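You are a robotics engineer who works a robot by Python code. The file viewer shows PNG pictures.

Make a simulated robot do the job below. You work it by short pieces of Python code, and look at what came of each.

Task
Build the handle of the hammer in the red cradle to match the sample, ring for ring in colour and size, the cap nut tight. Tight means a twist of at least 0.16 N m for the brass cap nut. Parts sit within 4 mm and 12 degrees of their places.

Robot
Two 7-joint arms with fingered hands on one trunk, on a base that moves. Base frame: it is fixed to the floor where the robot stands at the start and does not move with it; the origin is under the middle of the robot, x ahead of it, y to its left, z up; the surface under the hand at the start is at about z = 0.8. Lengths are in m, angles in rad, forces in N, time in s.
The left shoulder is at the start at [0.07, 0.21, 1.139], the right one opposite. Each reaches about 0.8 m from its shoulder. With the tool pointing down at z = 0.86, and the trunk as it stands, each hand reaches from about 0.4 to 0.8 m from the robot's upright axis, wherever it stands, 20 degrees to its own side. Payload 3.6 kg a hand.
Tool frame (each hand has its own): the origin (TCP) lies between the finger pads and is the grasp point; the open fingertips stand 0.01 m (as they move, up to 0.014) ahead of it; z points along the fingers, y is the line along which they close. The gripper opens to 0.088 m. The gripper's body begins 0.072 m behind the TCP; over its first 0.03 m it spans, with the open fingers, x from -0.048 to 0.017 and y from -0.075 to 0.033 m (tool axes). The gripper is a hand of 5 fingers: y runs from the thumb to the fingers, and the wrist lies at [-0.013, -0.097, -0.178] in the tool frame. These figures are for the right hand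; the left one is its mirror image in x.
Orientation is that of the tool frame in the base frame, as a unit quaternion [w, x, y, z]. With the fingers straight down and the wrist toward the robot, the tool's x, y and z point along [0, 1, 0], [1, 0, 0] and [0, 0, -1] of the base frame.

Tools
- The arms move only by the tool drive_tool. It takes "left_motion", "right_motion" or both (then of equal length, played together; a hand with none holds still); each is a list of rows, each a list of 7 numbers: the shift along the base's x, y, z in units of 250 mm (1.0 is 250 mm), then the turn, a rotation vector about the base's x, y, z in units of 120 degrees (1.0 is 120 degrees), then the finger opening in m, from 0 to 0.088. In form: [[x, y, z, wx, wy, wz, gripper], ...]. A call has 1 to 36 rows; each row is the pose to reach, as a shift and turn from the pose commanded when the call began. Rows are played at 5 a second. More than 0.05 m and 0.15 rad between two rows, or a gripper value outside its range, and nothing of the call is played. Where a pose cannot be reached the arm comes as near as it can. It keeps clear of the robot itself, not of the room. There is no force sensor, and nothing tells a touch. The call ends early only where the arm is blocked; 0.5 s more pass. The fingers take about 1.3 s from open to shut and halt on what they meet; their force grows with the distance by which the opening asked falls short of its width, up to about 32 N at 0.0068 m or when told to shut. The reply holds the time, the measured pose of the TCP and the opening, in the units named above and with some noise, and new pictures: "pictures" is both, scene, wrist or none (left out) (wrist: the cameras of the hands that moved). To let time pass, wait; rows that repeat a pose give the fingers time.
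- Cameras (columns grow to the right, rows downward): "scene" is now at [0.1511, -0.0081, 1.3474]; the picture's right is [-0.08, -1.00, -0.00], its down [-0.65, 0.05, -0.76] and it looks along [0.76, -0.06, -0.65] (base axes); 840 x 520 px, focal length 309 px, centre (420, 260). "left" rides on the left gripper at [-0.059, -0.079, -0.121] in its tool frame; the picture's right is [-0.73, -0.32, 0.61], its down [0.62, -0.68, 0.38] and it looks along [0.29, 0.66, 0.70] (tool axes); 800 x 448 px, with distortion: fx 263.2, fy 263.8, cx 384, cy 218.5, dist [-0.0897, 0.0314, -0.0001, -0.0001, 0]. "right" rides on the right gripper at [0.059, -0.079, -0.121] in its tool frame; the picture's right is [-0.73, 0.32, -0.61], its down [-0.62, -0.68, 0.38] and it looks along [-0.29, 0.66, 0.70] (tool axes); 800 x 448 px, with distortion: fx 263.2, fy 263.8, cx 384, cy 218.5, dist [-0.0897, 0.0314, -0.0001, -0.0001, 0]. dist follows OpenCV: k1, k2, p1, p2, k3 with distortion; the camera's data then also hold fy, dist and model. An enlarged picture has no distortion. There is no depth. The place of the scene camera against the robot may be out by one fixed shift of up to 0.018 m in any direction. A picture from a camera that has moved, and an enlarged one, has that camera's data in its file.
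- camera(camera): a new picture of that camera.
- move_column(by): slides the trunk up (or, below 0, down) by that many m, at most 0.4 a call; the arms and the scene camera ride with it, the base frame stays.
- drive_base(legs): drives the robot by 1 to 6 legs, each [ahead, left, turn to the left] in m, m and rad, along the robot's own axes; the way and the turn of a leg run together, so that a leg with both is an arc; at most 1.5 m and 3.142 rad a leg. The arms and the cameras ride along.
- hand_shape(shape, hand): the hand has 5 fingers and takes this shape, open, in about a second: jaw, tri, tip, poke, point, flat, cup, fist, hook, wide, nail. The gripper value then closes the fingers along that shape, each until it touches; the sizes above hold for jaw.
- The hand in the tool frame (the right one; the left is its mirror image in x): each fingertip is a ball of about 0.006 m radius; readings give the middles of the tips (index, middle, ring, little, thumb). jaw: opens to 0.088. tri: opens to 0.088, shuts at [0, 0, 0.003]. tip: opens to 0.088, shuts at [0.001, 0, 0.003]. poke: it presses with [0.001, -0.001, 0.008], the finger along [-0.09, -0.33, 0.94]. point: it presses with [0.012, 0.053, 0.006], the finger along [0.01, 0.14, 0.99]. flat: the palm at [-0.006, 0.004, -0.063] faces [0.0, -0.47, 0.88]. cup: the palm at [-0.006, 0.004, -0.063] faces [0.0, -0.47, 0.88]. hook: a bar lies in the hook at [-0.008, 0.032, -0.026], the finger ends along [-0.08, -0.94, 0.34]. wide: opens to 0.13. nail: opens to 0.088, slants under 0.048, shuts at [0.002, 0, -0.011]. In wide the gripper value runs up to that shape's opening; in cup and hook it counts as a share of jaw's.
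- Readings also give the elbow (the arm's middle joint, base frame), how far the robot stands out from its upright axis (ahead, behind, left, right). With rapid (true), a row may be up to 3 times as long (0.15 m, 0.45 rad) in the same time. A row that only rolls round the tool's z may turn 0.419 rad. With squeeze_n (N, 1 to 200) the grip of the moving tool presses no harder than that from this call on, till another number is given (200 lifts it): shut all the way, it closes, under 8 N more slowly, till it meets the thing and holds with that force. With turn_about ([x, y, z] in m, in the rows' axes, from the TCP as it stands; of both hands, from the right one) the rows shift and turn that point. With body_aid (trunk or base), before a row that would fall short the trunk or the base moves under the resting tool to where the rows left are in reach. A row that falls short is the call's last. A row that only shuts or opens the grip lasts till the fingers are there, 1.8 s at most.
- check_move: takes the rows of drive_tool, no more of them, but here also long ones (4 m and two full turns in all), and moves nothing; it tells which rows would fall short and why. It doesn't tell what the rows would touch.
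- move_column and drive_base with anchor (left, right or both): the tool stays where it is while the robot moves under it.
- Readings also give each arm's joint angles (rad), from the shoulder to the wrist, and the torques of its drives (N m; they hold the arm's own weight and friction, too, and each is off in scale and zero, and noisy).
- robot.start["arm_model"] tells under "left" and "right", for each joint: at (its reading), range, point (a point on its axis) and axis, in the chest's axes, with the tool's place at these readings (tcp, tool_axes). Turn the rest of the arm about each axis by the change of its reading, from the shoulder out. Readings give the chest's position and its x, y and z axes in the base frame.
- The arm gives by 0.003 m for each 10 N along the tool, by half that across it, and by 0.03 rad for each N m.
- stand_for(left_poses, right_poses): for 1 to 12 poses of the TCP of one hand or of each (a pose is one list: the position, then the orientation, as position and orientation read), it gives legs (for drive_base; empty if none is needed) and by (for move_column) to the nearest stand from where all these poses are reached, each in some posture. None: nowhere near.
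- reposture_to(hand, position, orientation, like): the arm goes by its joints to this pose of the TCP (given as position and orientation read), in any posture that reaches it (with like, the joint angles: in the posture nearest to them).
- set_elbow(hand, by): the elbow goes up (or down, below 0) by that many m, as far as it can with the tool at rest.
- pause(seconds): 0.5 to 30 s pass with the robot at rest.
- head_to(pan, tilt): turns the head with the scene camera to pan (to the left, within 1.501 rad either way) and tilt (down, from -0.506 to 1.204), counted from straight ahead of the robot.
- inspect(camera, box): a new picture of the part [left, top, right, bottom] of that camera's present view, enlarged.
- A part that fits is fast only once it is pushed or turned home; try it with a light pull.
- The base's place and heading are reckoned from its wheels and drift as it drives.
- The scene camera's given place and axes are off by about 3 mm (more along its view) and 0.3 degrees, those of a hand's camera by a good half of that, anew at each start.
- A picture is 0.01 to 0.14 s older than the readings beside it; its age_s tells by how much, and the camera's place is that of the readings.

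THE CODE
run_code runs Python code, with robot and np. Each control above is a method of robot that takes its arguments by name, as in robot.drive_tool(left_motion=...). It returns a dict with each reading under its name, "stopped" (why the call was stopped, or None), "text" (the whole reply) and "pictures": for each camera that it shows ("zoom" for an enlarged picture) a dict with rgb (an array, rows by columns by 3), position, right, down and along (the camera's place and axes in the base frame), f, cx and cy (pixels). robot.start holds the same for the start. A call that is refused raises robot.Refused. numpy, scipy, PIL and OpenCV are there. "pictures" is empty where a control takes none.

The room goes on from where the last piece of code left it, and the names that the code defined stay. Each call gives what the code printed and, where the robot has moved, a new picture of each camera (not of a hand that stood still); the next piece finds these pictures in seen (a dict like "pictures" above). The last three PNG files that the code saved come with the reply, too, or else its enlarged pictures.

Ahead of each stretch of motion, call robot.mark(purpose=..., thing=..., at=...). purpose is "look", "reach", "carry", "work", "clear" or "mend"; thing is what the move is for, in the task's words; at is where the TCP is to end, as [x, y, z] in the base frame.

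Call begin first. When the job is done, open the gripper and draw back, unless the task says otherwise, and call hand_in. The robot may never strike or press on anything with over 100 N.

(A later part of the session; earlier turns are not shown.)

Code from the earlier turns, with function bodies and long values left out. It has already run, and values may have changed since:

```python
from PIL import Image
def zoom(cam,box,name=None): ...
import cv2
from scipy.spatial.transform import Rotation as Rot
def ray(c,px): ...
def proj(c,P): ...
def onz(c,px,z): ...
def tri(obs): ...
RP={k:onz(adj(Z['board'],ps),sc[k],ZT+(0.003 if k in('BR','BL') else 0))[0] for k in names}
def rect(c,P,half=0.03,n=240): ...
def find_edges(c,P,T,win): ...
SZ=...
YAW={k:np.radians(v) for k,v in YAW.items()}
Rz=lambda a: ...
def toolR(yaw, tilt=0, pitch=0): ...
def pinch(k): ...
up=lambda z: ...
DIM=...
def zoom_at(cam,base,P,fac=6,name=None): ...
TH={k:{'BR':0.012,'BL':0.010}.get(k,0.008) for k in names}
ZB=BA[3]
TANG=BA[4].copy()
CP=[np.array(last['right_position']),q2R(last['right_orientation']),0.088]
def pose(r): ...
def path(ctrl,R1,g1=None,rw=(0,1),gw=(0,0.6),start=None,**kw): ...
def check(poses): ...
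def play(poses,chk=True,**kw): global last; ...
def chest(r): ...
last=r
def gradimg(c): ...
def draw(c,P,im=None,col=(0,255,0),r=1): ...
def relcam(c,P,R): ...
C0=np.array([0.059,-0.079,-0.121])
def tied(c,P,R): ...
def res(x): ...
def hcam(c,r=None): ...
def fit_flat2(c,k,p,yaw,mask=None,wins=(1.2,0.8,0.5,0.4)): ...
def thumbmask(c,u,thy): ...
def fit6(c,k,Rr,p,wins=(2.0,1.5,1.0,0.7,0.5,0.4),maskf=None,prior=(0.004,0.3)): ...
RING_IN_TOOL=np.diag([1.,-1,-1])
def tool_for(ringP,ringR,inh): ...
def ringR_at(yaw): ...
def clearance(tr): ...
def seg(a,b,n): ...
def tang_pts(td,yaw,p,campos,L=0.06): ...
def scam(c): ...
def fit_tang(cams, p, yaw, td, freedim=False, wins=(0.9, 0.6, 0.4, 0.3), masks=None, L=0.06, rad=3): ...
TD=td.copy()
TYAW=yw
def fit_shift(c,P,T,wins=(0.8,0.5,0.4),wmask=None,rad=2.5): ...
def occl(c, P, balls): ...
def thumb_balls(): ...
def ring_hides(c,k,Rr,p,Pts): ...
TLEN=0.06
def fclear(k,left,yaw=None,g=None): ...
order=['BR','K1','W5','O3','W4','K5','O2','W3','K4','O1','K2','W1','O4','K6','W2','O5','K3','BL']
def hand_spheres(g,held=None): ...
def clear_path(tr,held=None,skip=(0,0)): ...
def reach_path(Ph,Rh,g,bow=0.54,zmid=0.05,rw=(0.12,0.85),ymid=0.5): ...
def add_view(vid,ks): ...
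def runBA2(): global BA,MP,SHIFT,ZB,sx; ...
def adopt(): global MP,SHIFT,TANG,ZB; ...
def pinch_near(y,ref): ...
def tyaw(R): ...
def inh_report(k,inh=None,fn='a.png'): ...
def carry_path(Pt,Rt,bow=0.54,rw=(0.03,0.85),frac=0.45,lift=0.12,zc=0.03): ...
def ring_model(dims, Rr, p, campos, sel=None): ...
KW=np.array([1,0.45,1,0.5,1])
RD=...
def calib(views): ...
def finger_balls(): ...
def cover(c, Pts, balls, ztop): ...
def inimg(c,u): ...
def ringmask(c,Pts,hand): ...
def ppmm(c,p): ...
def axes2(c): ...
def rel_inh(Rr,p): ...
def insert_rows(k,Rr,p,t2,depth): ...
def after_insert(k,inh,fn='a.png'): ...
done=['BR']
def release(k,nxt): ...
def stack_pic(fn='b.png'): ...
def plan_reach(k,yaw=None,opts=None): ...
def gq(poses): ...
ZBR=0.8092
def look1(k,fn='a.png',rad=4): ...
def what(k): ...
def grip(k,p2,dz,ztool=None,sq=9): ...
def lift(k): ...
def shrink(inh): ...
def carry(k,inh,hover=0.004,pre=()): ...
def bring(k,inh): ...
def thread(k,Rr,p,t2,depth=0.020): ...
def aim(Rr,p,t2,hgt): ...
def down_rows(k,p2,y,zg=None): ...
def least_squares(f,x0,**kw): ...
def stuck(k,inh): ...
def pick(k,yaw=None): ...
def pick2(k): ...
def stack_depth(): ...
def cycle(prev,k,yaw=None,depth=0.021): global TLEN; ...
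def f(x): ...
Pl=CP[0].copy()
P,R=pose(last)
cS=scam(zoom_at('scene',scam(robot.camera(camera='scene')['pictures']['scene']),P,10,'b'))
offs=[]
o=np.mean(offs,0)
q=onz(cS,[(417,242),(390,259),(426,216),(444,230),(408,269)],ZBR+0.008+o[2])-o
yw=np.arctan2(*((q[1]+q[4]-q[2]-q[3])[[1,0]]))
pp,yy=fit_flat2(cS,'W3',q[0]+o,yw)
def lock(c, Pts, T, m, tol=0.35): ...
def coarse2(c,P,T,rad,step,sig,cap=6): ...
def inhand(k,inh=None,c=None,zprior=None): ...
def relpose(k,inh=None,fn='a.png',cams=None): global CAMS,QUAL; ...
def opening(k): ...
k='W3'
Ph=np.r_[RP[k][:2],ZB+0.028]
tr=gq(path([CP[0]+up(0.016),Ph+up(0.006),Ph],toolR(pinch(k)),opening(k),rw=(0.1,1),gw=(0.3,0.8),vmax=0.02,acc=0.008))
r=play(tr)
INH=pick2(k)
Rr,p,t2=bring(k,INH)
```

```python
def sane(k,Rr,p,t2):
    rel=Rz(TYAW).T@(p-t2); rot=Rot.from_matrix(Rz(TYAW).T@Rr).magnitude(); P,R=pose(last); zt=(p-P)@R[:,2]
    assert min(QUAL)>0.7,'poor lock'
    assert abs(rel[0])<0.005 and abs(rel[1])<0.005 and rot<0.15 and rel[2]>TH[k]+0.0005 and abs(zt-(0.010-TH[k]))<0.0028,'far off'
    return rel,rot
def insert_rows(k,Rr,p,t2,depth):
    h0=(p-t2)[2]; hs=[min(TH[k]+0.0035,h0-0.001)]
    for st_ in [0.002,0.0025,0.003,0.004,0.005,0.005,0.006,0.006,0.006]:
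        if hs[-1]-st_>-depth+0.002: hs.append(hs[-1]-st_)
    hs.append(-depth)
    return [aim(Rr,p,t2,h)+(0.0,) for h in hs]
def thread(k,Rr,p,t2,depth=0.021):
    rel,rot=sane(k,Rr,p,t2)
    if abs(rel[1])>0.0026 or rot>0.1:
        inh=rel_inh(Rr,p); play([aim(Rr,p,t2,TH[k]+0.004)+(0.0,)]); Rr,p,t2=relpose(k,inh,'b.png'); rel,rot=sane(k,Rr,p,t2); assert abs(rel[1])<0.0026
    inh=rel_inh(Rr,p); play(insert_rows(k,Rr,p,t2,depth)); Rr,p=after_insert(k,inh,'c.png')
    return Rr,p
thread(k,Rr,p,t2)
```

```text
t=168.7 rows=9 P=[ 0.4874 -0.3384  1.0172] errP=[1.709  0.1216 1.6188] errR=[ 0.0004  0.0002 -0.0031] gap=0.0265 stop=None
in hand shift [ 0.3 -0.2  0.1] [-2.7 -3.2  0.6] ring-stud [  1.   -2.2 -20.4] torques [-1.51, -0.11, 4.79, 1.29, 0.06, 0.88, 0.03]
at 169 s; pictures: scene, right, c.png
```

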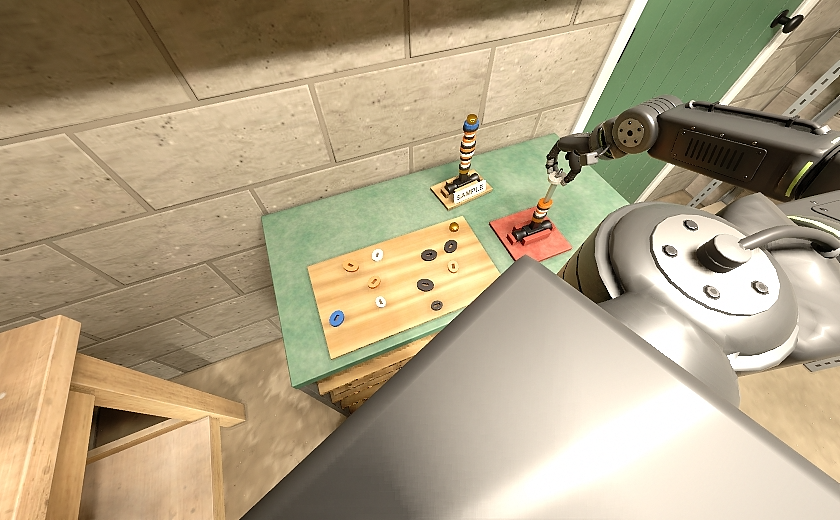

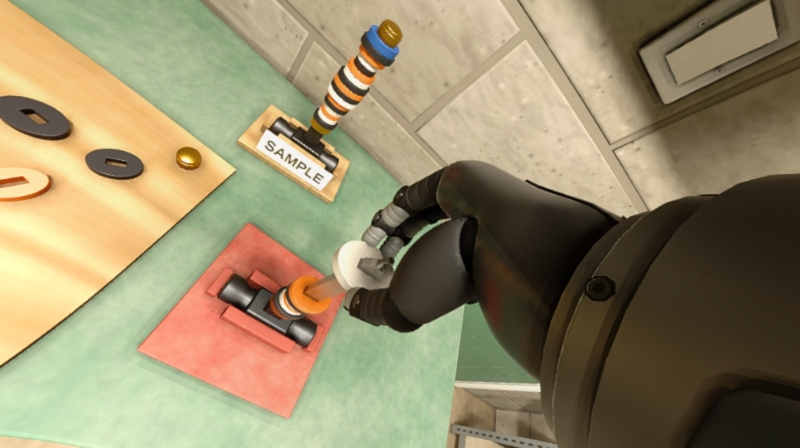

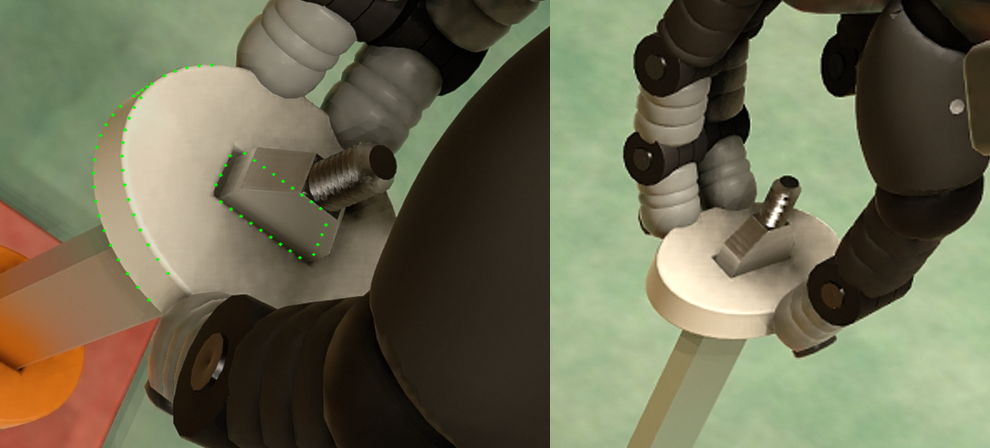

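```python
def fetch(prev,k,yaw=None):
    global TLEN
    release(prev,k); stack_pic('s.png'); TLEN=min(0.06,stack_depth()-0.002)
    inh=pick(k,yaw); return bring(k,inh)
k='K4'; Rr,p,t2=fetch('W3',k)
```

```text
t=170.6 rows=1 P=[ 0.4863 -0.3378  1.0157] errP=[0.609  0.7216 0.1188] errR=[ 0.0004  0.0002 -0.0031] gap=0.047 stop=None
{} 13 {'tang': 0.0175, 'sample': 0.1533} every row is in reach
t=173.9 rows=13 P=[ 0.5306 -0.0189  0.8383] errP=[-1.3173 -0.1081  2.9017] errR=[-0.      0.      0.0002] gap=0.047 stop=None
[1.272, 0.934, -2.342, 2.075, 0.347, -1.407, 2.623]
K4 seen-map [ 0.4 -1.7] dz by size -0.27 dyaw 0.4 score 7.2 fit 0.052 in tool [ 0.2  2.3 21.1]
t=175.9 rows=4 P=[ 0.5333 -0.0216  0.819 ] errP=[ 0.2173 -0.8857  1.241 ] errR=[0.0011 0.0026 0.0015] gap=0.047 stop=None
[9.43, 3.67, 2.17, 2.88, -0.38, -0.22, 0.0]
K4 seen-map [ 0.5 -0.4] dz by size 1.29 dyaw 1.2 score 6.7 fit 0.046 in tool [ 1.1 -2.3  1.8]
settle [ 0.8 -1.6 -0.5]
t=178.0 rows=2 P=[ 0.5333 -0.0201  0.8201] errP=[ 0.7321 -1.1165  1.8426] errR=[0.0011 0.0026 0.0015] gap=0.0245 stop=None
[10.03, 3.43, 2.29, 2.67, -0.27, -0.27, -0.04] [[0.0067, 0.0177, 0.0034], [-0.0085, 0.0177, 0.0031], [-0.0215, -0.0061, -0.0514], [-0.0299, -0.0068, -0.057], [0.0001, -0.02, 0.0028]]
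K4 in tool [ 1.31 -2.72 -1.93] rot [ 1.4  1.  -5.4] fit 0.82 gap 0.0245
tip centres from the ring edge [5.  6.3 1.3]
t=182.8 rows=16 P=[ 0.4887 -0.3396  1.047 ] errP=[ 0.781   1.1404 -0.8974] errR=[ 0.      0.0052 -0.0009] gap=0.0 stop=None
{} {'tang': 0.0129, 'sample': 0.1634} [1.443, 2.152, -1.763, 1.857, 1.422, -0.621, 0.199]
Traceback (most recent call last):
  File "code80", line 5, in <module>
    k='K4'; Rr,p,t2=fetch('W3',k)
                    ~~~~~^^^^^^^^
  File "code80", line 4, in fetch
    inh=pick(k,yaw); return bring(k,inh)
                            ~~~~~^^^^^^^
  File "code67", line 15, in bring
    carry(k,inh,pre=(0.002,0.007)); w=2*RD[SZ[k]][1]; assert w-0.012<last['right_finger_gap'], 'lost'
                                                             ^^^^^^^^^^^^^^^^^^^^^^^^^^^^^^^^
AssertionError: lost
at 183 s; pictures: scene, right, s.png, a.png
```

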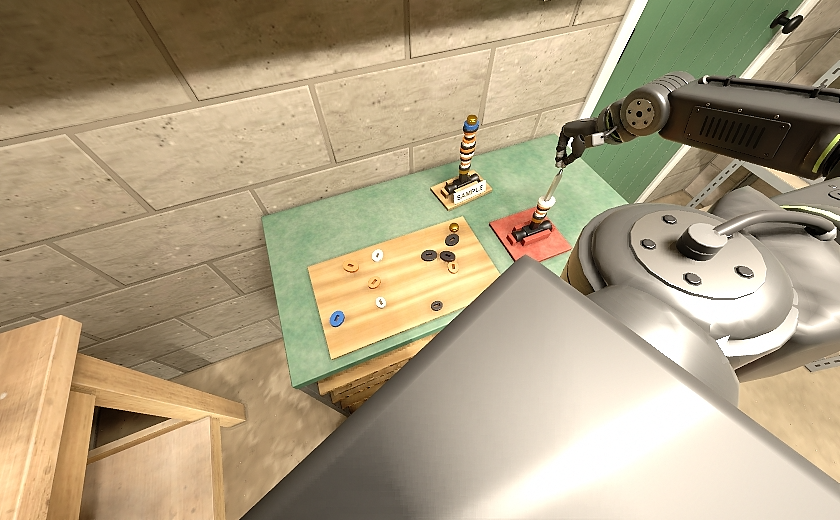

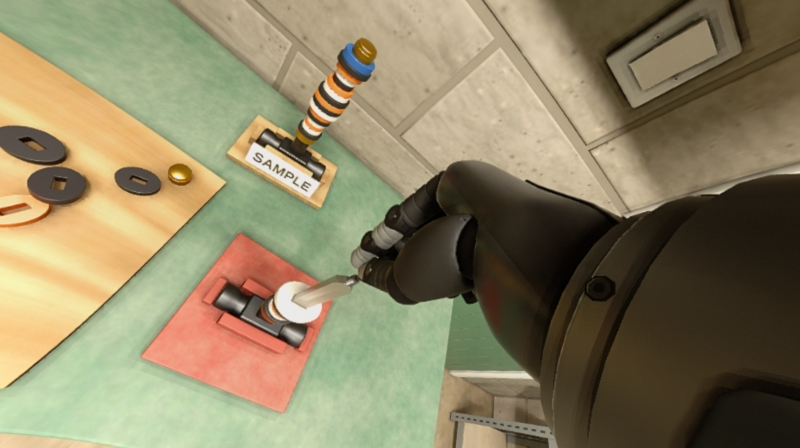

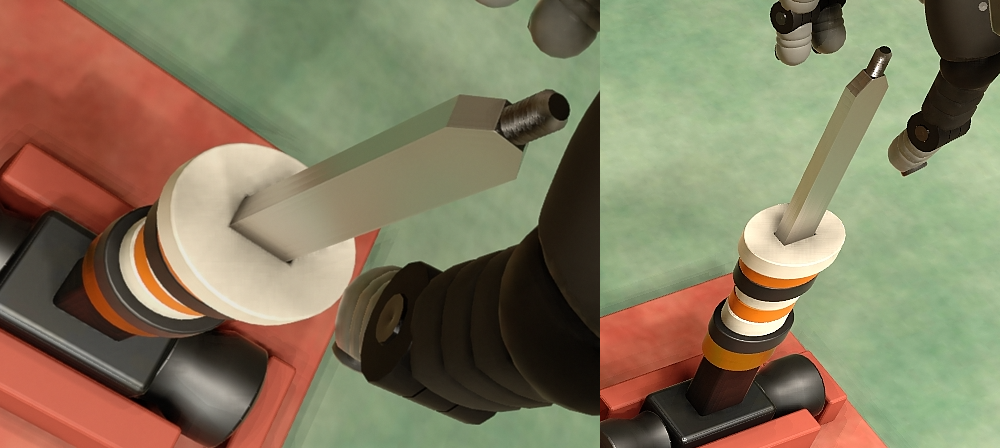

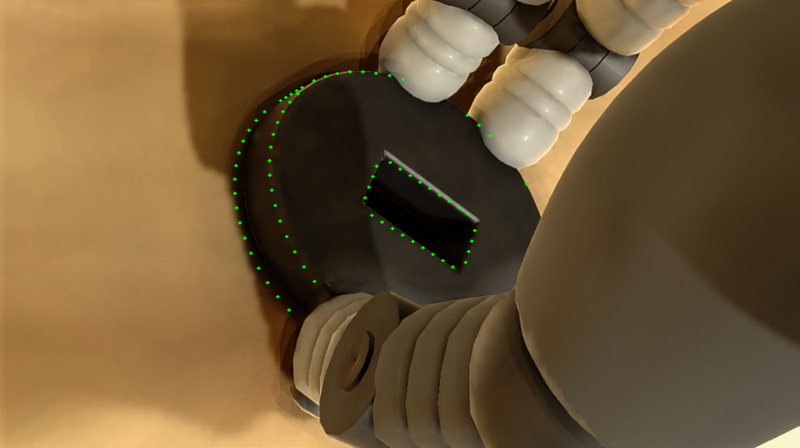

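```python
bs=scam(robot.camera(camera='scene')['pictures']['scene']); bh=hcam(robot.camera(camera='right')['pictures']['right'])
cS=scam(zoom_at('scene',bs,np.array([0.575,-0.13,0.815]),7,'a'))
cH=hcam(zoom('right',[0,110,210,245],'b'))
Image.fromarray(rect(cS,np.array([0.575,-0.13,ZBR+0.008]),0.09,900)).save('c.png')
```

```text
at 183 s; pictures: a.png, b.png, c.png
```

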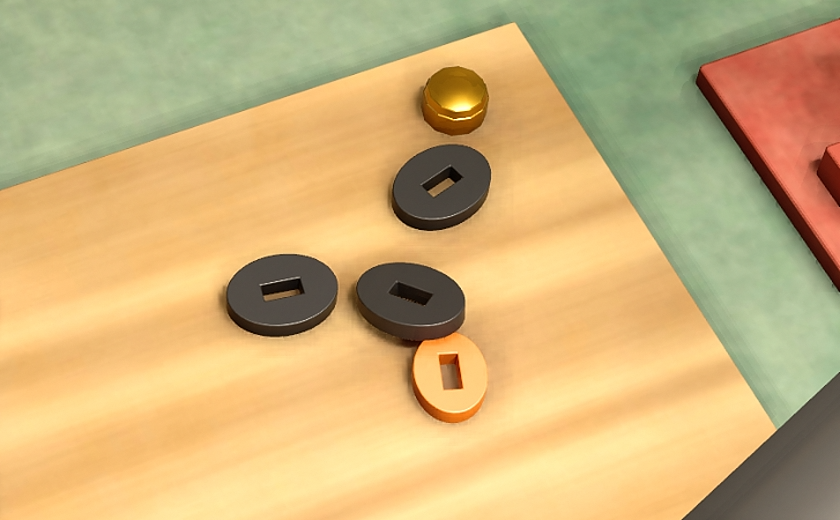

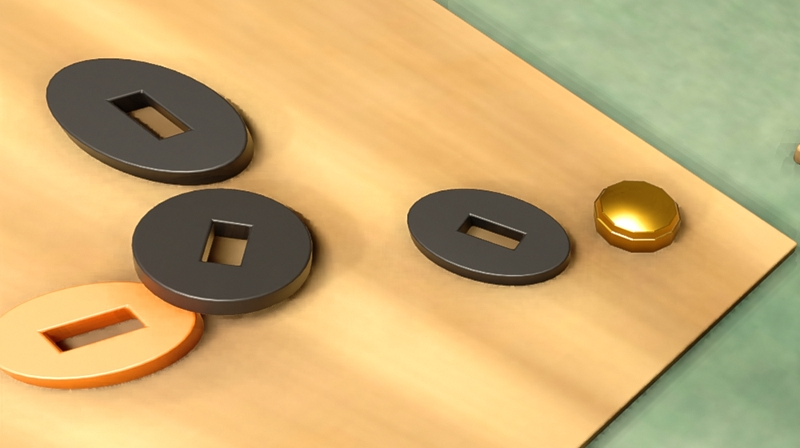

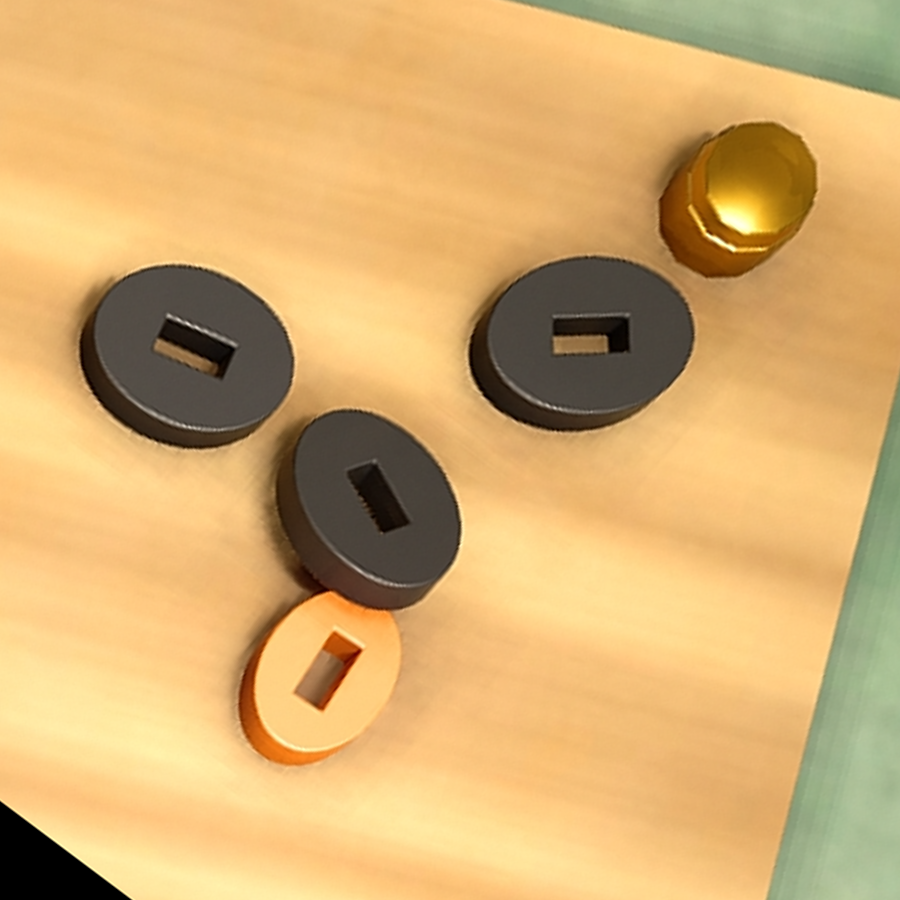

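```python
bs=scam(robot.camera(camera='scene')['pictures']['scene'])
cK6=scam(zoom_at('scene',bs,RP['K6'],7)); cW1=scam(zoom_at('scene',bs,RP['W1'],7))
offs=[]
for j,c_ in (('K6',cK6),('W1',cW1)):
    Pm,T,sel,kind=ring_model(RD[SZ[j]],Rz(YAW[j]),np.r_[RP[j][:2],ZBR+0.008],c_['position']); offs.append(fit_shift(c_,Pm,T,rad=5)[0])
o=np.mean(offs,0); print(np.array(offs)*1000)
cSo=dict(cS); cSo['position']=cS['position']-o
def fit_free(k,cams,R0,p0,flat=False):
    dims=RD[SZ[k]]; x=np.zeros(6+2*len(cams)); RR=lambda y:Rot.from_rotvec(y[3:6]).as_matrix()@R0
    for i,c in enumerate(cams):
        Pm,T,sel,kind=ring_model(dims,R0,p0,c['position']); ppm=ppmm(c,p0); x[6+2*i:8+2*i]=coarse2(c,Pm,T,3*ppm,1,3*ppm)/ppm/1000
    for w in (1.5,1.0,0.7,0.5,0.5):
        E=[]
        for i,c in enumerate(cams):
            ppm=ppmm(c,p0); Pm,T,sel,kind=ring_model(dims,RR(x),p0+x[:3]+axes2(c)@x[6+2*i:8+2*i],c['position']); e,n,st=find_edges(c,Pm,T,max(2,w*ppm)); E.append((c,ppm,sel,e,n,np.sqrt(np.clip(st/20,0,1))*KW[kind],Pm))
        f=lambda y:np.r_[np.concatenate([((proj(c,ring_model(dims,RR(y),p0+y[:3]+axes2(c)@y[6+2*i:8+2*i],c['position'],sel)[0])-e)*n).sum(1)*wt/ppm for i,(c,ppm,sel,e,n,wt,_) in enumerate(E)]),0.1*y[6:]/0.0007,np.r_[y[2]*1e4,y[3:5]*300]*(1 if flat else 0)]
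        x=least_squares(f,x,loss='soft_l1',f_scale=0.1,x_scale=[1e-3]*3+[.05]*3+[1e-3]*2*len(cams)).x
    return RR(x),p0+x[:3],[e[-1] for e in E]
imS=cSo['rgb'].copy(); imH=cH['rgb'].copy(); NEW={}
for j,uS,uH,yw,flat in (('K2',(282,289),(150,114),66,True),('K3',(441,181),(492,231),88,True),('O5',(449,371),(93,328),-30,True),('K4',(411,293),(227,243),25,False)):
    p0,_=tri([(cSo,uS),(cH,uH)]); R0=Rz(np.radians(yw))
    if flat: p0=(onz(cSo,uS,ZBR+0.008)[0]+onz(cH,uH,ZBR+0.008)[0])/2
    else: R0=R0@Rot.from_rotvec([0,0.22,0]).as_matrix()
    Rr,p,pts=fit_free(j,[cSo,cH],R0,p0,flat); NEW[j]=(Rr,p)
    print(j,p,'was',RP[j],'yaw',np.degrees(np.arctan2(Rr[1,0],Rr[0,0])).round(1),'normal',Rr[:,2])
    draw(cSo,pts[0],imS,r=0.7); draw(cH,pts[1],imH,r=0.7)
Image.fromarray(imS).save('a.png'); Image.fromarray(imH).save('b.png')
CAP,_=tri([(cSo,(456,91)),(cH,(637,206))]); print('cap top',CAP,_)
```

```text
[[-0.0063  0.4992 -0.1967]
 [-0.064   0.459  -0.2108]]
K2 [ 0.5972 -0.0811  0.8172] was [ 0.5953 -0.0796  0.8164] yaw 66.3 normal [-0.0001  0.0001  1.    ]
K3 [ 0.6001 -0.1611  0.8172] was [ 0.583  -0.1419  0.8164] yaw 91.5 normal [-0.0001  0.      1.    ]
O5 [ 0.5346 -0.1097  0.8172] was [ 0.5313 -0.1064  0.8164] yaw -33.6 normal [ 0. -0.  1.]
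K4 [ 0.5638 -0.1142  0.8184] was [ 0.5319 -0.0188  0.8164] yaw 22.5 normal [ 0.2152 -0.0661  0.9743]
cap top [ 0.626  -0.1893  0.8212] [0.0003 0.0003]
at 183 s; pictures: a.png, b.png
```

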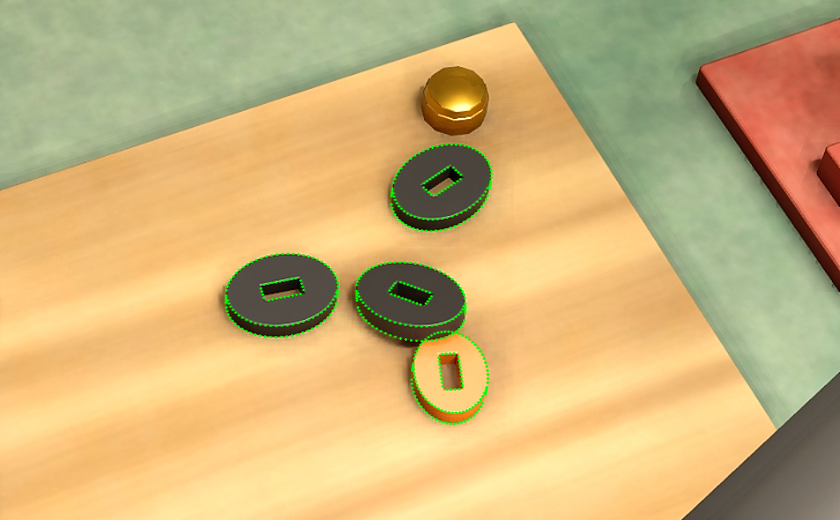

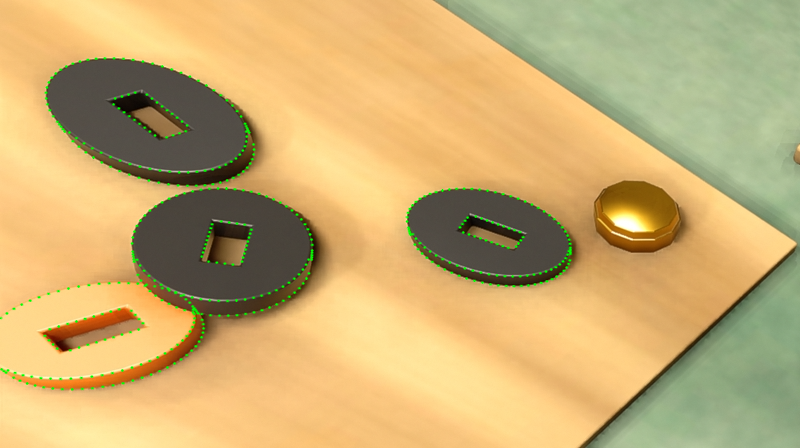

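```python
for j in ('K3','O5','K4'):
    RP[j]=np.r_[NEW[j][1][:2]-[0.0019,-0.0015],ZB+0.008]; YAW[j]=np.arctan2(NEW[j][0][1,0],NEW[j][0][0,0])
YAW['K3']-=np.pi
order=['BR','K1','W5','O3','W4','K5','O2','W3','K3','O1','K4','W1','O4','K6','W2','O5','K2','BL']
print([SZ[j] for j in order],np.degrees(pinch('K3')))
ZG=0.8186; XOFF=0.0; HOV=0.027
def plan_reach(k,yaw=None,opts=None,Rh=None):
    Rh=toolR(pinch(k) if yaw is None else yaw) if Rh is None else Rh; Ph=np.r_[RP[k][:2],ZB+HOV]+Rh[:,0]*XOFF
    for o in opts or [dict(),dict(bow=0.6),dict(bow=0.66),dict(bow=0.6,zmid=-0.03),dict(bow=0.66,zmid=-0.06),dict(bow=0.5,ymid=0.3,zmid=-0.05),dict(bow=0.6,ymid=0.3,zmid=-0.1),dict(bow=0.72,ymid=0.6)]:
        tr=reach_path(Ph,Rh,opening(k),**o); cl=clear_path(tr); ok,t=check(tr+[(Ph-up(HOV-0.008),Rh,tr[-1][2])])
        print(o,len(tr),cl,t[:150])
        if ok and cl['tang']>MINCL and cl['sample']>0.03: return tr
def down_rows(k,p2,y,zg=None):
    P,R=pose(last); Rn=toolR(pinch_near(y,tyaw(CP[1])))
    Pg=np.r_[p2[:2],zg or ZG]+Rn@np.array([XOFF,0.0004,0]); Pn=Pg-np.array([0.35,0.35,0.4])*(P-CP[0])-up(0.0004)
    return path([np.r_[Pn[:2],(CP[0][2]+Pn[2])/2],Pn],Rn,vmax=0.006,acc=0.003,v0=0.004,v1=0.001)
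def grip(k,p2,dz,ztool=None,sq=8):
    P,R=pose(last); off=R.T@(p2-P); zt=0.8183+(0.0015 if TH[k]>0.009 else 0)
    d=np.array([(off[0]+XOFF)*0.7,(off[1]+0.0003)*0.7,np.clip(P[2]-zt,0,0.004)])
    Pc=CP[0]+R@d; print('settle',np.round(d*1000,1))
    tr=([(Pc,CP[1],CP[2])] if np.abs(d).max()>0.0004 else [])
    if not tr: Pc=CP[0].copy()
    r=play(tr+[(Pc,CP[1],0.0)],squeeze_n=sq); print(r['right_joint torques'],r['right_fingertips'])
    return r
def onray(inh,z):
    c0=C0; d=inh[1]-c0; return (inh[0],c0+d*(z-c0[2])/d[2])
def pick2(k):
    p2,y,dz=look1(k); r=play(down_rows(k,p2,y,ZG+(0.0015 if TH[k]>0.009 else 0))); print(r['right_joint torques'])
    p2,y,dz=look1(k); P,R=pose(last); assert np.abs((R.T@(p2-P))[:2]).max()<0.005
    grip(k,p2,dz)
    zp=0.0098-TH[k]+(0.0012 if TH[k]>0.009 else 0)
    inh=onray(inh_report(k,fn='a.png'),zp); stuck(k,inh)
    g=last['right_finger_gap']; w=2*RD[SZ[k]][1]
    assert w-0.012<g<w+0.004, 'gap'
    assert np.linalg.norm(inh[1][:2])<0.0045 and Rot.from_matrix(inh[0]@RING_IN_TOOL).magnitude()<0.2
    assert last['right_position'][2]<0.8197+(0.002 if TH[k]>0.009 else 0) or stuck(k,inh),'high grip'
    return inh
def bring(k,inh):
    robot.mark(purpose='carry',thing=what(k),at=[float(x) for x in TANG])
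    carry(k,inh,pre=(0.0008,0.002,0.004,0.009)); w=2*RD[SZ[k]][1]; assert w-0.012<last['right_finger_gap'], 'lost'
    return relpose(k,inh,'b.png')
k='K3'; XOFF=0.0015; HOV=0.033; MINCL=0.002
tr=plan_reach(k); print(np.round([np.r_[p,g] for p,_,g in tr[:5]],3))
robot.mark(purpose='mend',thing='ring 9, large black, after one slipped',at=[float(x) for x in RP[k]])
r=play(tr,chk=False); print(r['right_joint angles']); p2,y,dz=look1(k)
```

```text
['BR', 'M', 'S', 'S', 'S', 'M', 'M', 'L', 'L', 'L', 'L', 'M', 'M', 'S', 'S', 'M', 'L', 'BL'] 1.5032232835691
{} 12 {'tang': 0.0077, 'sample': 0.115} every row is in reach
[[ 0.489 -0.338  1.058  0.   ]
 [ 0.493 -0.324  1.076  0.006]
 [ 0.505 -0.293  1.086  0.037]
 [ 0.523 -0.261  1.07   0.047]
 [ 0.539 -0.238  1.042  0.047]]
t=185.7 rows=12 P=[ 0.5965 -0.1564  0.8418] errP=[-1.6117  1.6559  0.4017] errR=[-0.0015  0.0042 -0.0008] gap=0.046 stop=None
[1.218, 1.395, -2.152, 1.7, 0.03, -0.326, 1.703]
K3 seen-map [-0.9  2.4] dz by size -0.48 dyaw 0.5 score 7.5 fit 0.009 in tool [-0.8  0.8 24.6]
at 186 s; pictures: scene, right, a.png
```

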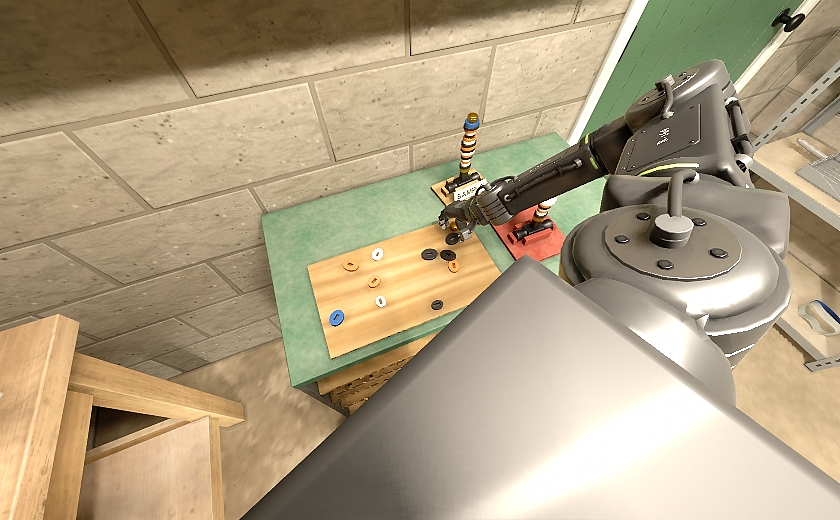

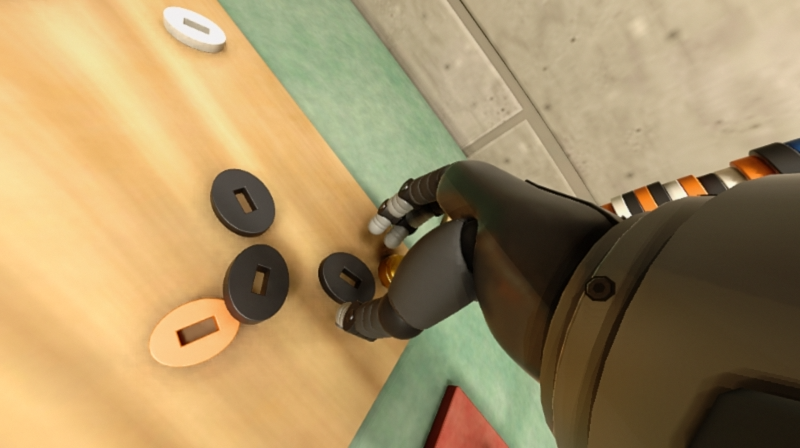

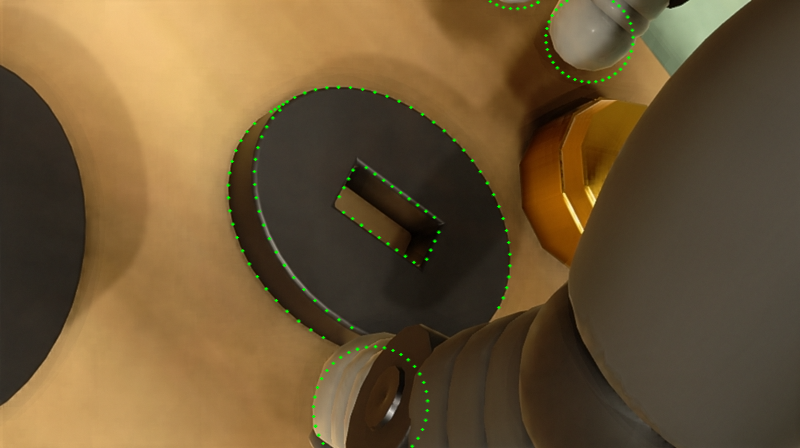

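```python
P,R=pose(last); bh=hcam(robot.camera(camera='right')['pictures']['right'])
c=hcam(zoom_at('right',bh,np.r_[RP[k][:2],ZBR+TH[k]],5))
q=onz(c,[(523,160),(521,190),(527,222),(550,255)],ZBR); print('cap base in tool',np.round((q-P)@R*1000,1)[:,:2].tolist())
dmap=np.r_[(p2-RP[k])[:2],0]
cH4=hcam(zoom_at('right',bh,RP['K4'],2.5))
Rr,p,pts=fit_free('K4',[cH4],NEW['K4'][0],RP['K4']+up(0.0053)+dmap); print('K4',p,np.degrees(np.arctan2(Rr[1,0],Rr[0,0])),Rr[:,2]); K4POSE=(Rr,p)
im=draw(cH4,pts[0])
for j in ('O5','K2'):
    Rr,p,pts=fit_free(j,[cH4],Rz(YAW[j]),np.r_[RP[j][:2],ZBR+0.008],True); print(j,p,RP[j],np.degrees(np.arctan2(Rr[1,0],Rr[0,0]))); draw(cH4,pts[0],im)
Image.fromarray(im).save('c.png')
```

```text
cap base in tool [[-19.9, 26.0], [-21.6, 21.5], [-24.6, 17.6], [-30.4, 15.5]]
K4 [ 0.563  -0.1123  0.8202] 23.572634616385933 [ 0.1979 -0.0561  0.9786]
code58:12: RuntimeWarning: invalid value encountered in arccos
  q=np.array([cl[0]/a,cl[1]/b]); a0=np.arctan2(q[1],q[0]); da=np.arccos(1/np.linalg.norm(q)); zs=-np.linspace(0.2,0.8,5)*h
code77:15: RuntimeWarning: invalid value encountered in cast
  q=np.floor(u[None]+D[:,None]).astype(int); H,W=gx.shape[:2]; q[...,0]=q[...,0].clip(0,W-1); q[...,1]=q[...,1].clip(0,H-1)
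Traceback (most recent call last):
  File "code84", line 9, in <module>
    Rr,p,pts=fit_free(j,[cH4],Rz(YAW[j]),np.r_[RP[j][:2],ZBR+0.008],True); print(j,p,RP[j],np.degrees(np.arctan2(Rr[1,0],Rr[0,0]))); draw(cH4,pts[0],im)
             ~~~~~~~~^^^^^^^^^^^^^^^^^^^^^^^^^^^^^^^^^^^^^^^^^^^^^^^^^^^^
  File "code82", line 17, in fit_free
    x=least_squares(f,x,loss='soft_l1',f_scale=0.1,x_scale=[1e-3]*3+[.05]*3+[1e-3]*2*len(cams)).x
      ~~~~~~~~~~~~~^^^^^^^^^^^^^^^^^^^^^^^^^^^^^^^^^^^^^^^^^^^^^^^^^^^^^^^^^^^^^^^^^^^^^^^^^^^^
  File "code70", line 3, in least_squares
    x0=np.array(x0,float); s=so.least_squares(lambda d:f(x0+d),np.zeros_like(x0),**kw); s.x=s.x+x0; return s
                             ~~~~~~~~~~~~~~~~^^^^^^^^^^^^^^^^^^^^^^^^^^^^^^^^^^^^^^^^^
ValueError: Residuals are not finite in the initial point.
at 186 s; pictures: 707_zoom.png, 708_zoom.png
```

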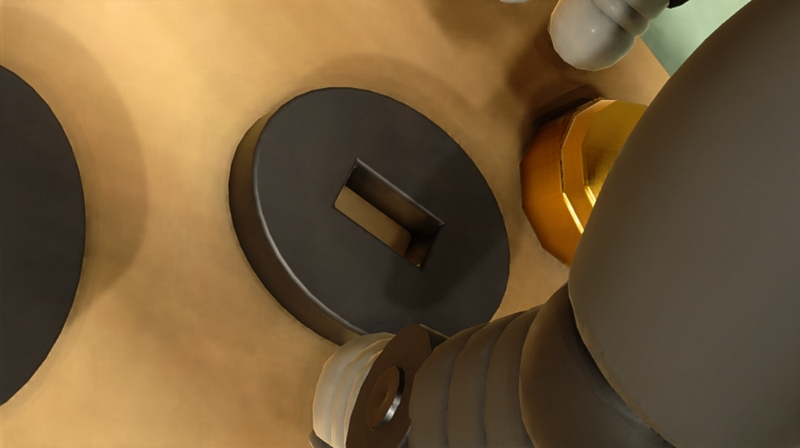

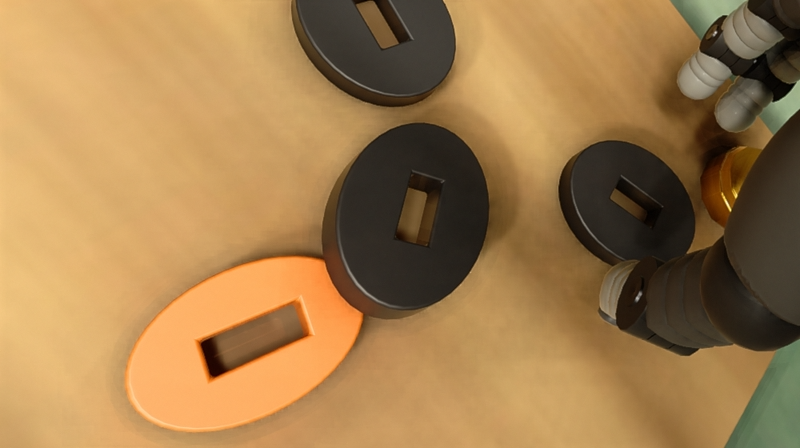

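```python
_rm=ring_model
def ring_model(dims,Rr,p,campos,sel=None):
    with np.errstate(invalid='ignore'): P,T,sel,kind=_rm(dims,Rr,p,campos,sel)
    bad=~np.isfinite(P).all(1); P[bad]=p
    return P,T,sel,kind
XOFF=0.0005
robot.mark(purpose='reach',thing=what(k),at=[float(x) for x in RP[k]])
INH=pick2(k); XOFF=0.0; HOV=0.027; MINCL=0.008
Rr,p,t2=bring(k,INH)
```

```text
K3 seen-map [-0.9  2.4] dz by size -0.51 dyaw 0.6 score 7.5 fit 0.009 in tool [-0.8  0.8 24.6]
t=187.9 rows=5 P=[ 0.5987 -0.1565  0.8184] errP=[0.5438 0.7543 0.3607] errR=[ 0.0042  0.0015 -0.0021] gap=0.046 stop=None
[6.92, 5.55, 2.77, -0.52, -0.14, -0.08, -0.01]
K3 seen-map [0.4 0.5] dz by size -0.1 dyaw 0.7 score 7.4 fit 0.032 in tool [-2.5 -0.2  1.2]
settle [-1.4  0.1  0.1]
t=189.9 rows=2 P=[ 0.5982 -0.1581  0.8191] errP=[-0.0613  0.5761  1.1668] errR=[ 0.0042  0.0015 -0.0021] gap=0.026 stop=None
[7.45, 5.96, 2.75, 0.36, -0.11, 0.04, -0.02] [[0.0074, 0.0185, 0.0041], [-0.0066, 0.0192, 0.0024], [-0.0204, -0.006, -0.0513], [-0.0296, -0.0077, -0.0555], [0.0007, -0.0213, 0.002]]
K3 in tool [-0.78  0.57  1.85] rot [ 0.  -1.   0.6] fit 0.96 gap 0.026
tip centres from the ring edge [3.2 3.3 5.8]
t=194.0 rows=16 P=[ 0.4858 -0.3389  1.0511] errP=[ 0.4141 -1.1078 -0.5082] errR=[ 0.0062 -0.0001 -0.0027] gap=0.0259 stop=None
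{} {'tang': 0.0174, 'sample': 0.1112} [1.414, 2.155, -1.742, 1.834, 1.562, -0.611, 0.04]
K3: ring-stud (along,across,up) [-1.77 -0.35 13.28] rot [0.9 0.3 0. ] | in tool [-1.   0.6  2. ] moved from hand-only [-0.1  0.   0.1] [0.7 0.1 0.9] lock [1.0, 1.0, 0.95, 0.99] tang-map [0.6 0.4 0.5]
at 194 s; pictures: scene, right, a.png, b.png
```

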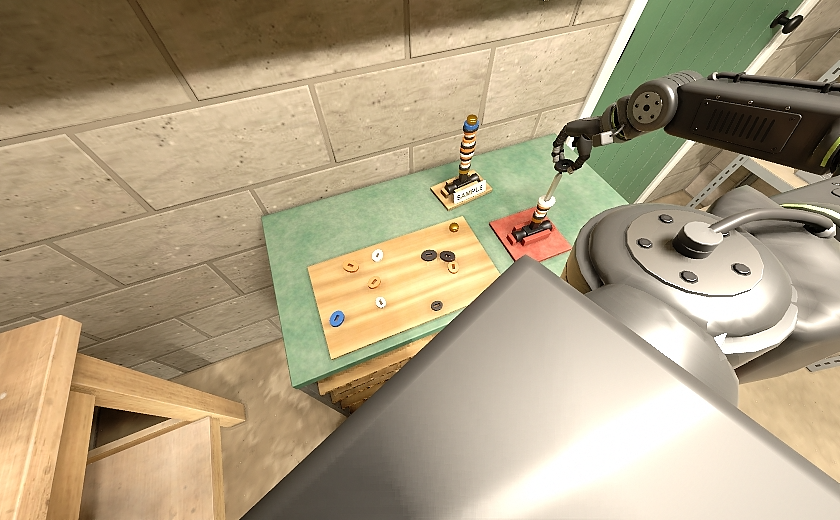

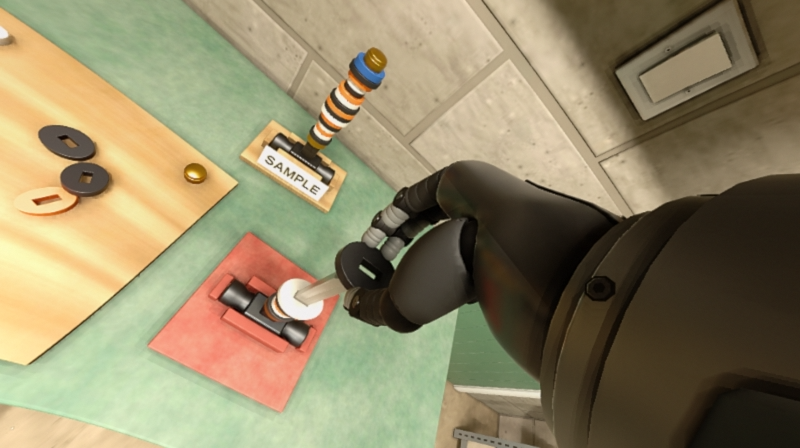

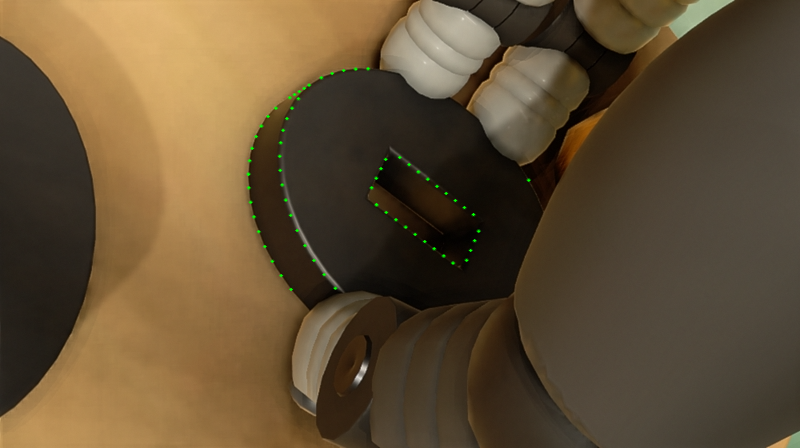

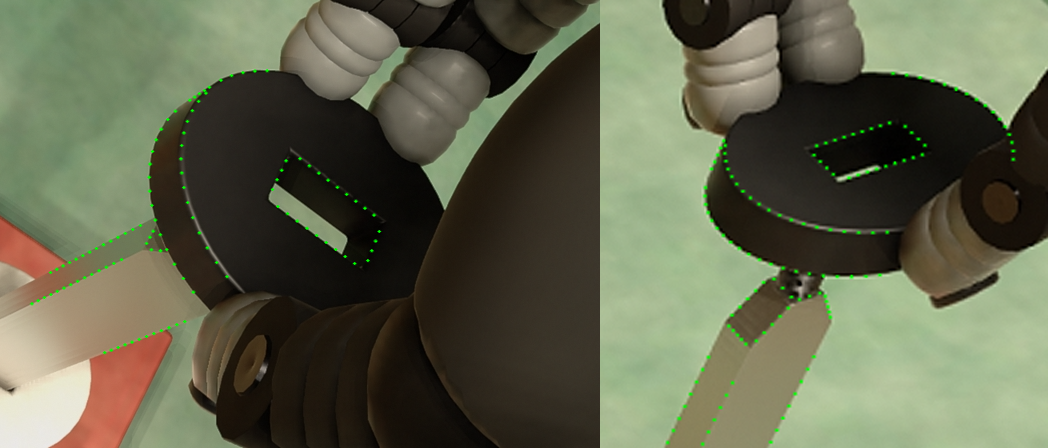

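```python
thread(k,Rr,p,t2)
```

```text
t=196.2 rows=9 P=[ 0.4877 -0.3359  1.0166] errP=[ 2.0785  0.54   -0.5177] errR=[ 0.0021 -0.0011 -0.0023] gap=0.0252 stop=None
in hand shift [-0.6 -0.6  0.1] [-1.8 -0.9  1.1] ring-stud [  1.6  -1.4 -20.8] torques [-1.41, 1.14, 4.47, 0.68, 0.25, 0.83, 0.06]
at 196 s; pictures: scene, right, c.png
```

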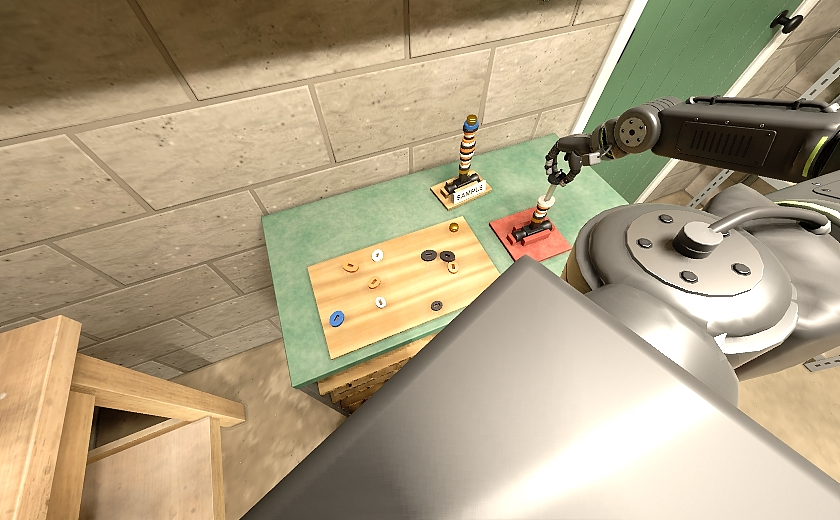

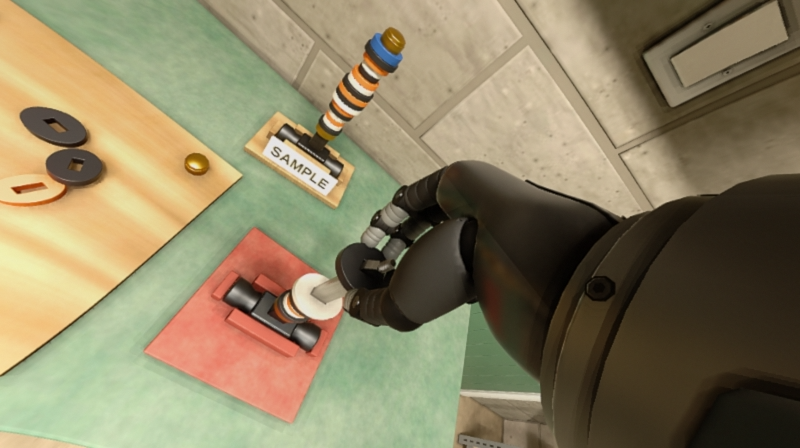

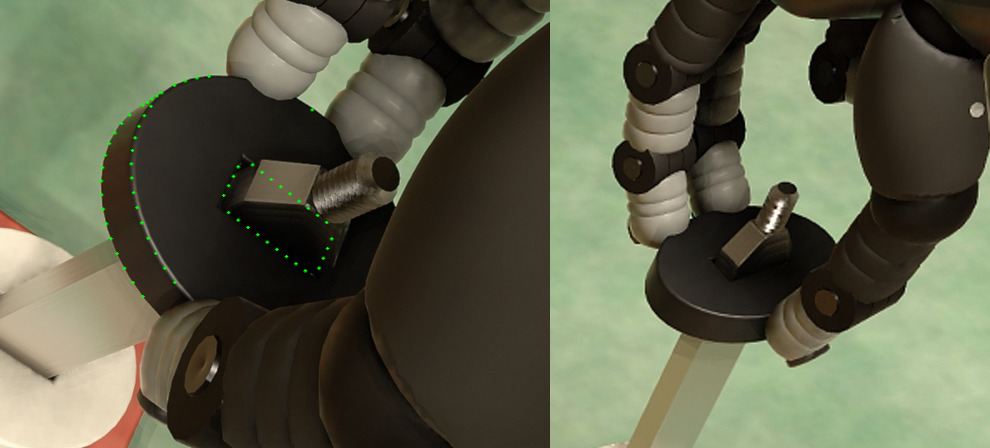

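```python
k='O1'; Rr,p,t2=fetch('K3',k)
```

```text
t=198.1 rows=1 P=[ 0.4874 -0.3354  1.0163] errP=[ 1.7785  1.04   -0.8177] errR=[ 0.0021 -0.0011 -0.0023] gap=0.0482 stop=None
{} 22 {'tang': 0.018, 'sample': 0.1441} every row is in reach
t=203.7 rows=22 P=[0.6882 0.0968 0.8371] errP=[ 0.2063 -1.3458  1.7017] errR=[-0.0009  0.0039  0.0008] gap=0.0478 stop=None
[1.126, 0.504, -1.765, 0.749, 2.3, -1.183, -2.002]
O1 seen-map [-1.3 -0.8] dz by size 0.11 dyaw 1.0 score 8.0 fit 0.052 in tool [ 1.   1.2 19.9]
t=204.8 rows=4 P=[0.6868 0.0964 0.8185] errP=[ 0.3405 -1.8116  0.9807] errR=[-0.0029  0.0034 -0.0015] gap=0.0478 stop=None
[16.95, 1.67, 2.4, -0.59, 0.38, -0.05, -0.05]
O1 seen-map [-0.9 -1.5] dz by size -0.1 dyaw 1.3 score 8.0 fit 0.032 in tool [-0.4  0.1  1.3]
settle [-0.3  0.3  0.2]
t=206.6 rows=1 P=[0.6871 0.0963 0.8182] errP=[ 0.6405 -1.9116  0.6807] errR=[-0.0044  0.001  -0.0015] gap=0.026 stop=None
[17.18, 1.71, 2.44, -0.49, 0.48, -0.14, -0.04] [[0.007, 0.0179, 0.0039], [-0.0065, 0.0187, 0.0021], [-0.0206, -0.0063, -0.0501], [-0.0309, -0.0058, -0.056], [0.0, -0.0205, 0.0031]]
O1 in tool [-0.33  0.37  1.38] rot [ 0.1 -0.7  0.2] fit 1.0 gap 0.026
tip centres from the ring edge [2.3 2.7 5.1]
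t=213.3 rows=26 P=[ 0.4858 -0.3386  1.0518] errP=[ 0.5687 -0.6218  0.1942] errR=[ 0.0006 -0.0004  0.0022] gap=0.0261 stop=None
{} {'tang': 0.0181, 'sample': 0.1496} [1.433, 2.164, -1.738, 1.843, 1.546, -0.634, 0.045]
O1: ring-stud (along,across,up) [-1.11  0.34 15.91] rot [-0.2 -0.4  0.4] | in tool [-0.9 -0.   1.2] moved from hand-only [-0.4  0.3  0.8] [1.4 0.1 1.5] lock [1.0, 0.98, 0.98, 0.99] tang-map [ 0.4  0.2 -0.6]
at 213 s; pictures: scene, right, s.png, a.png, b.png
```

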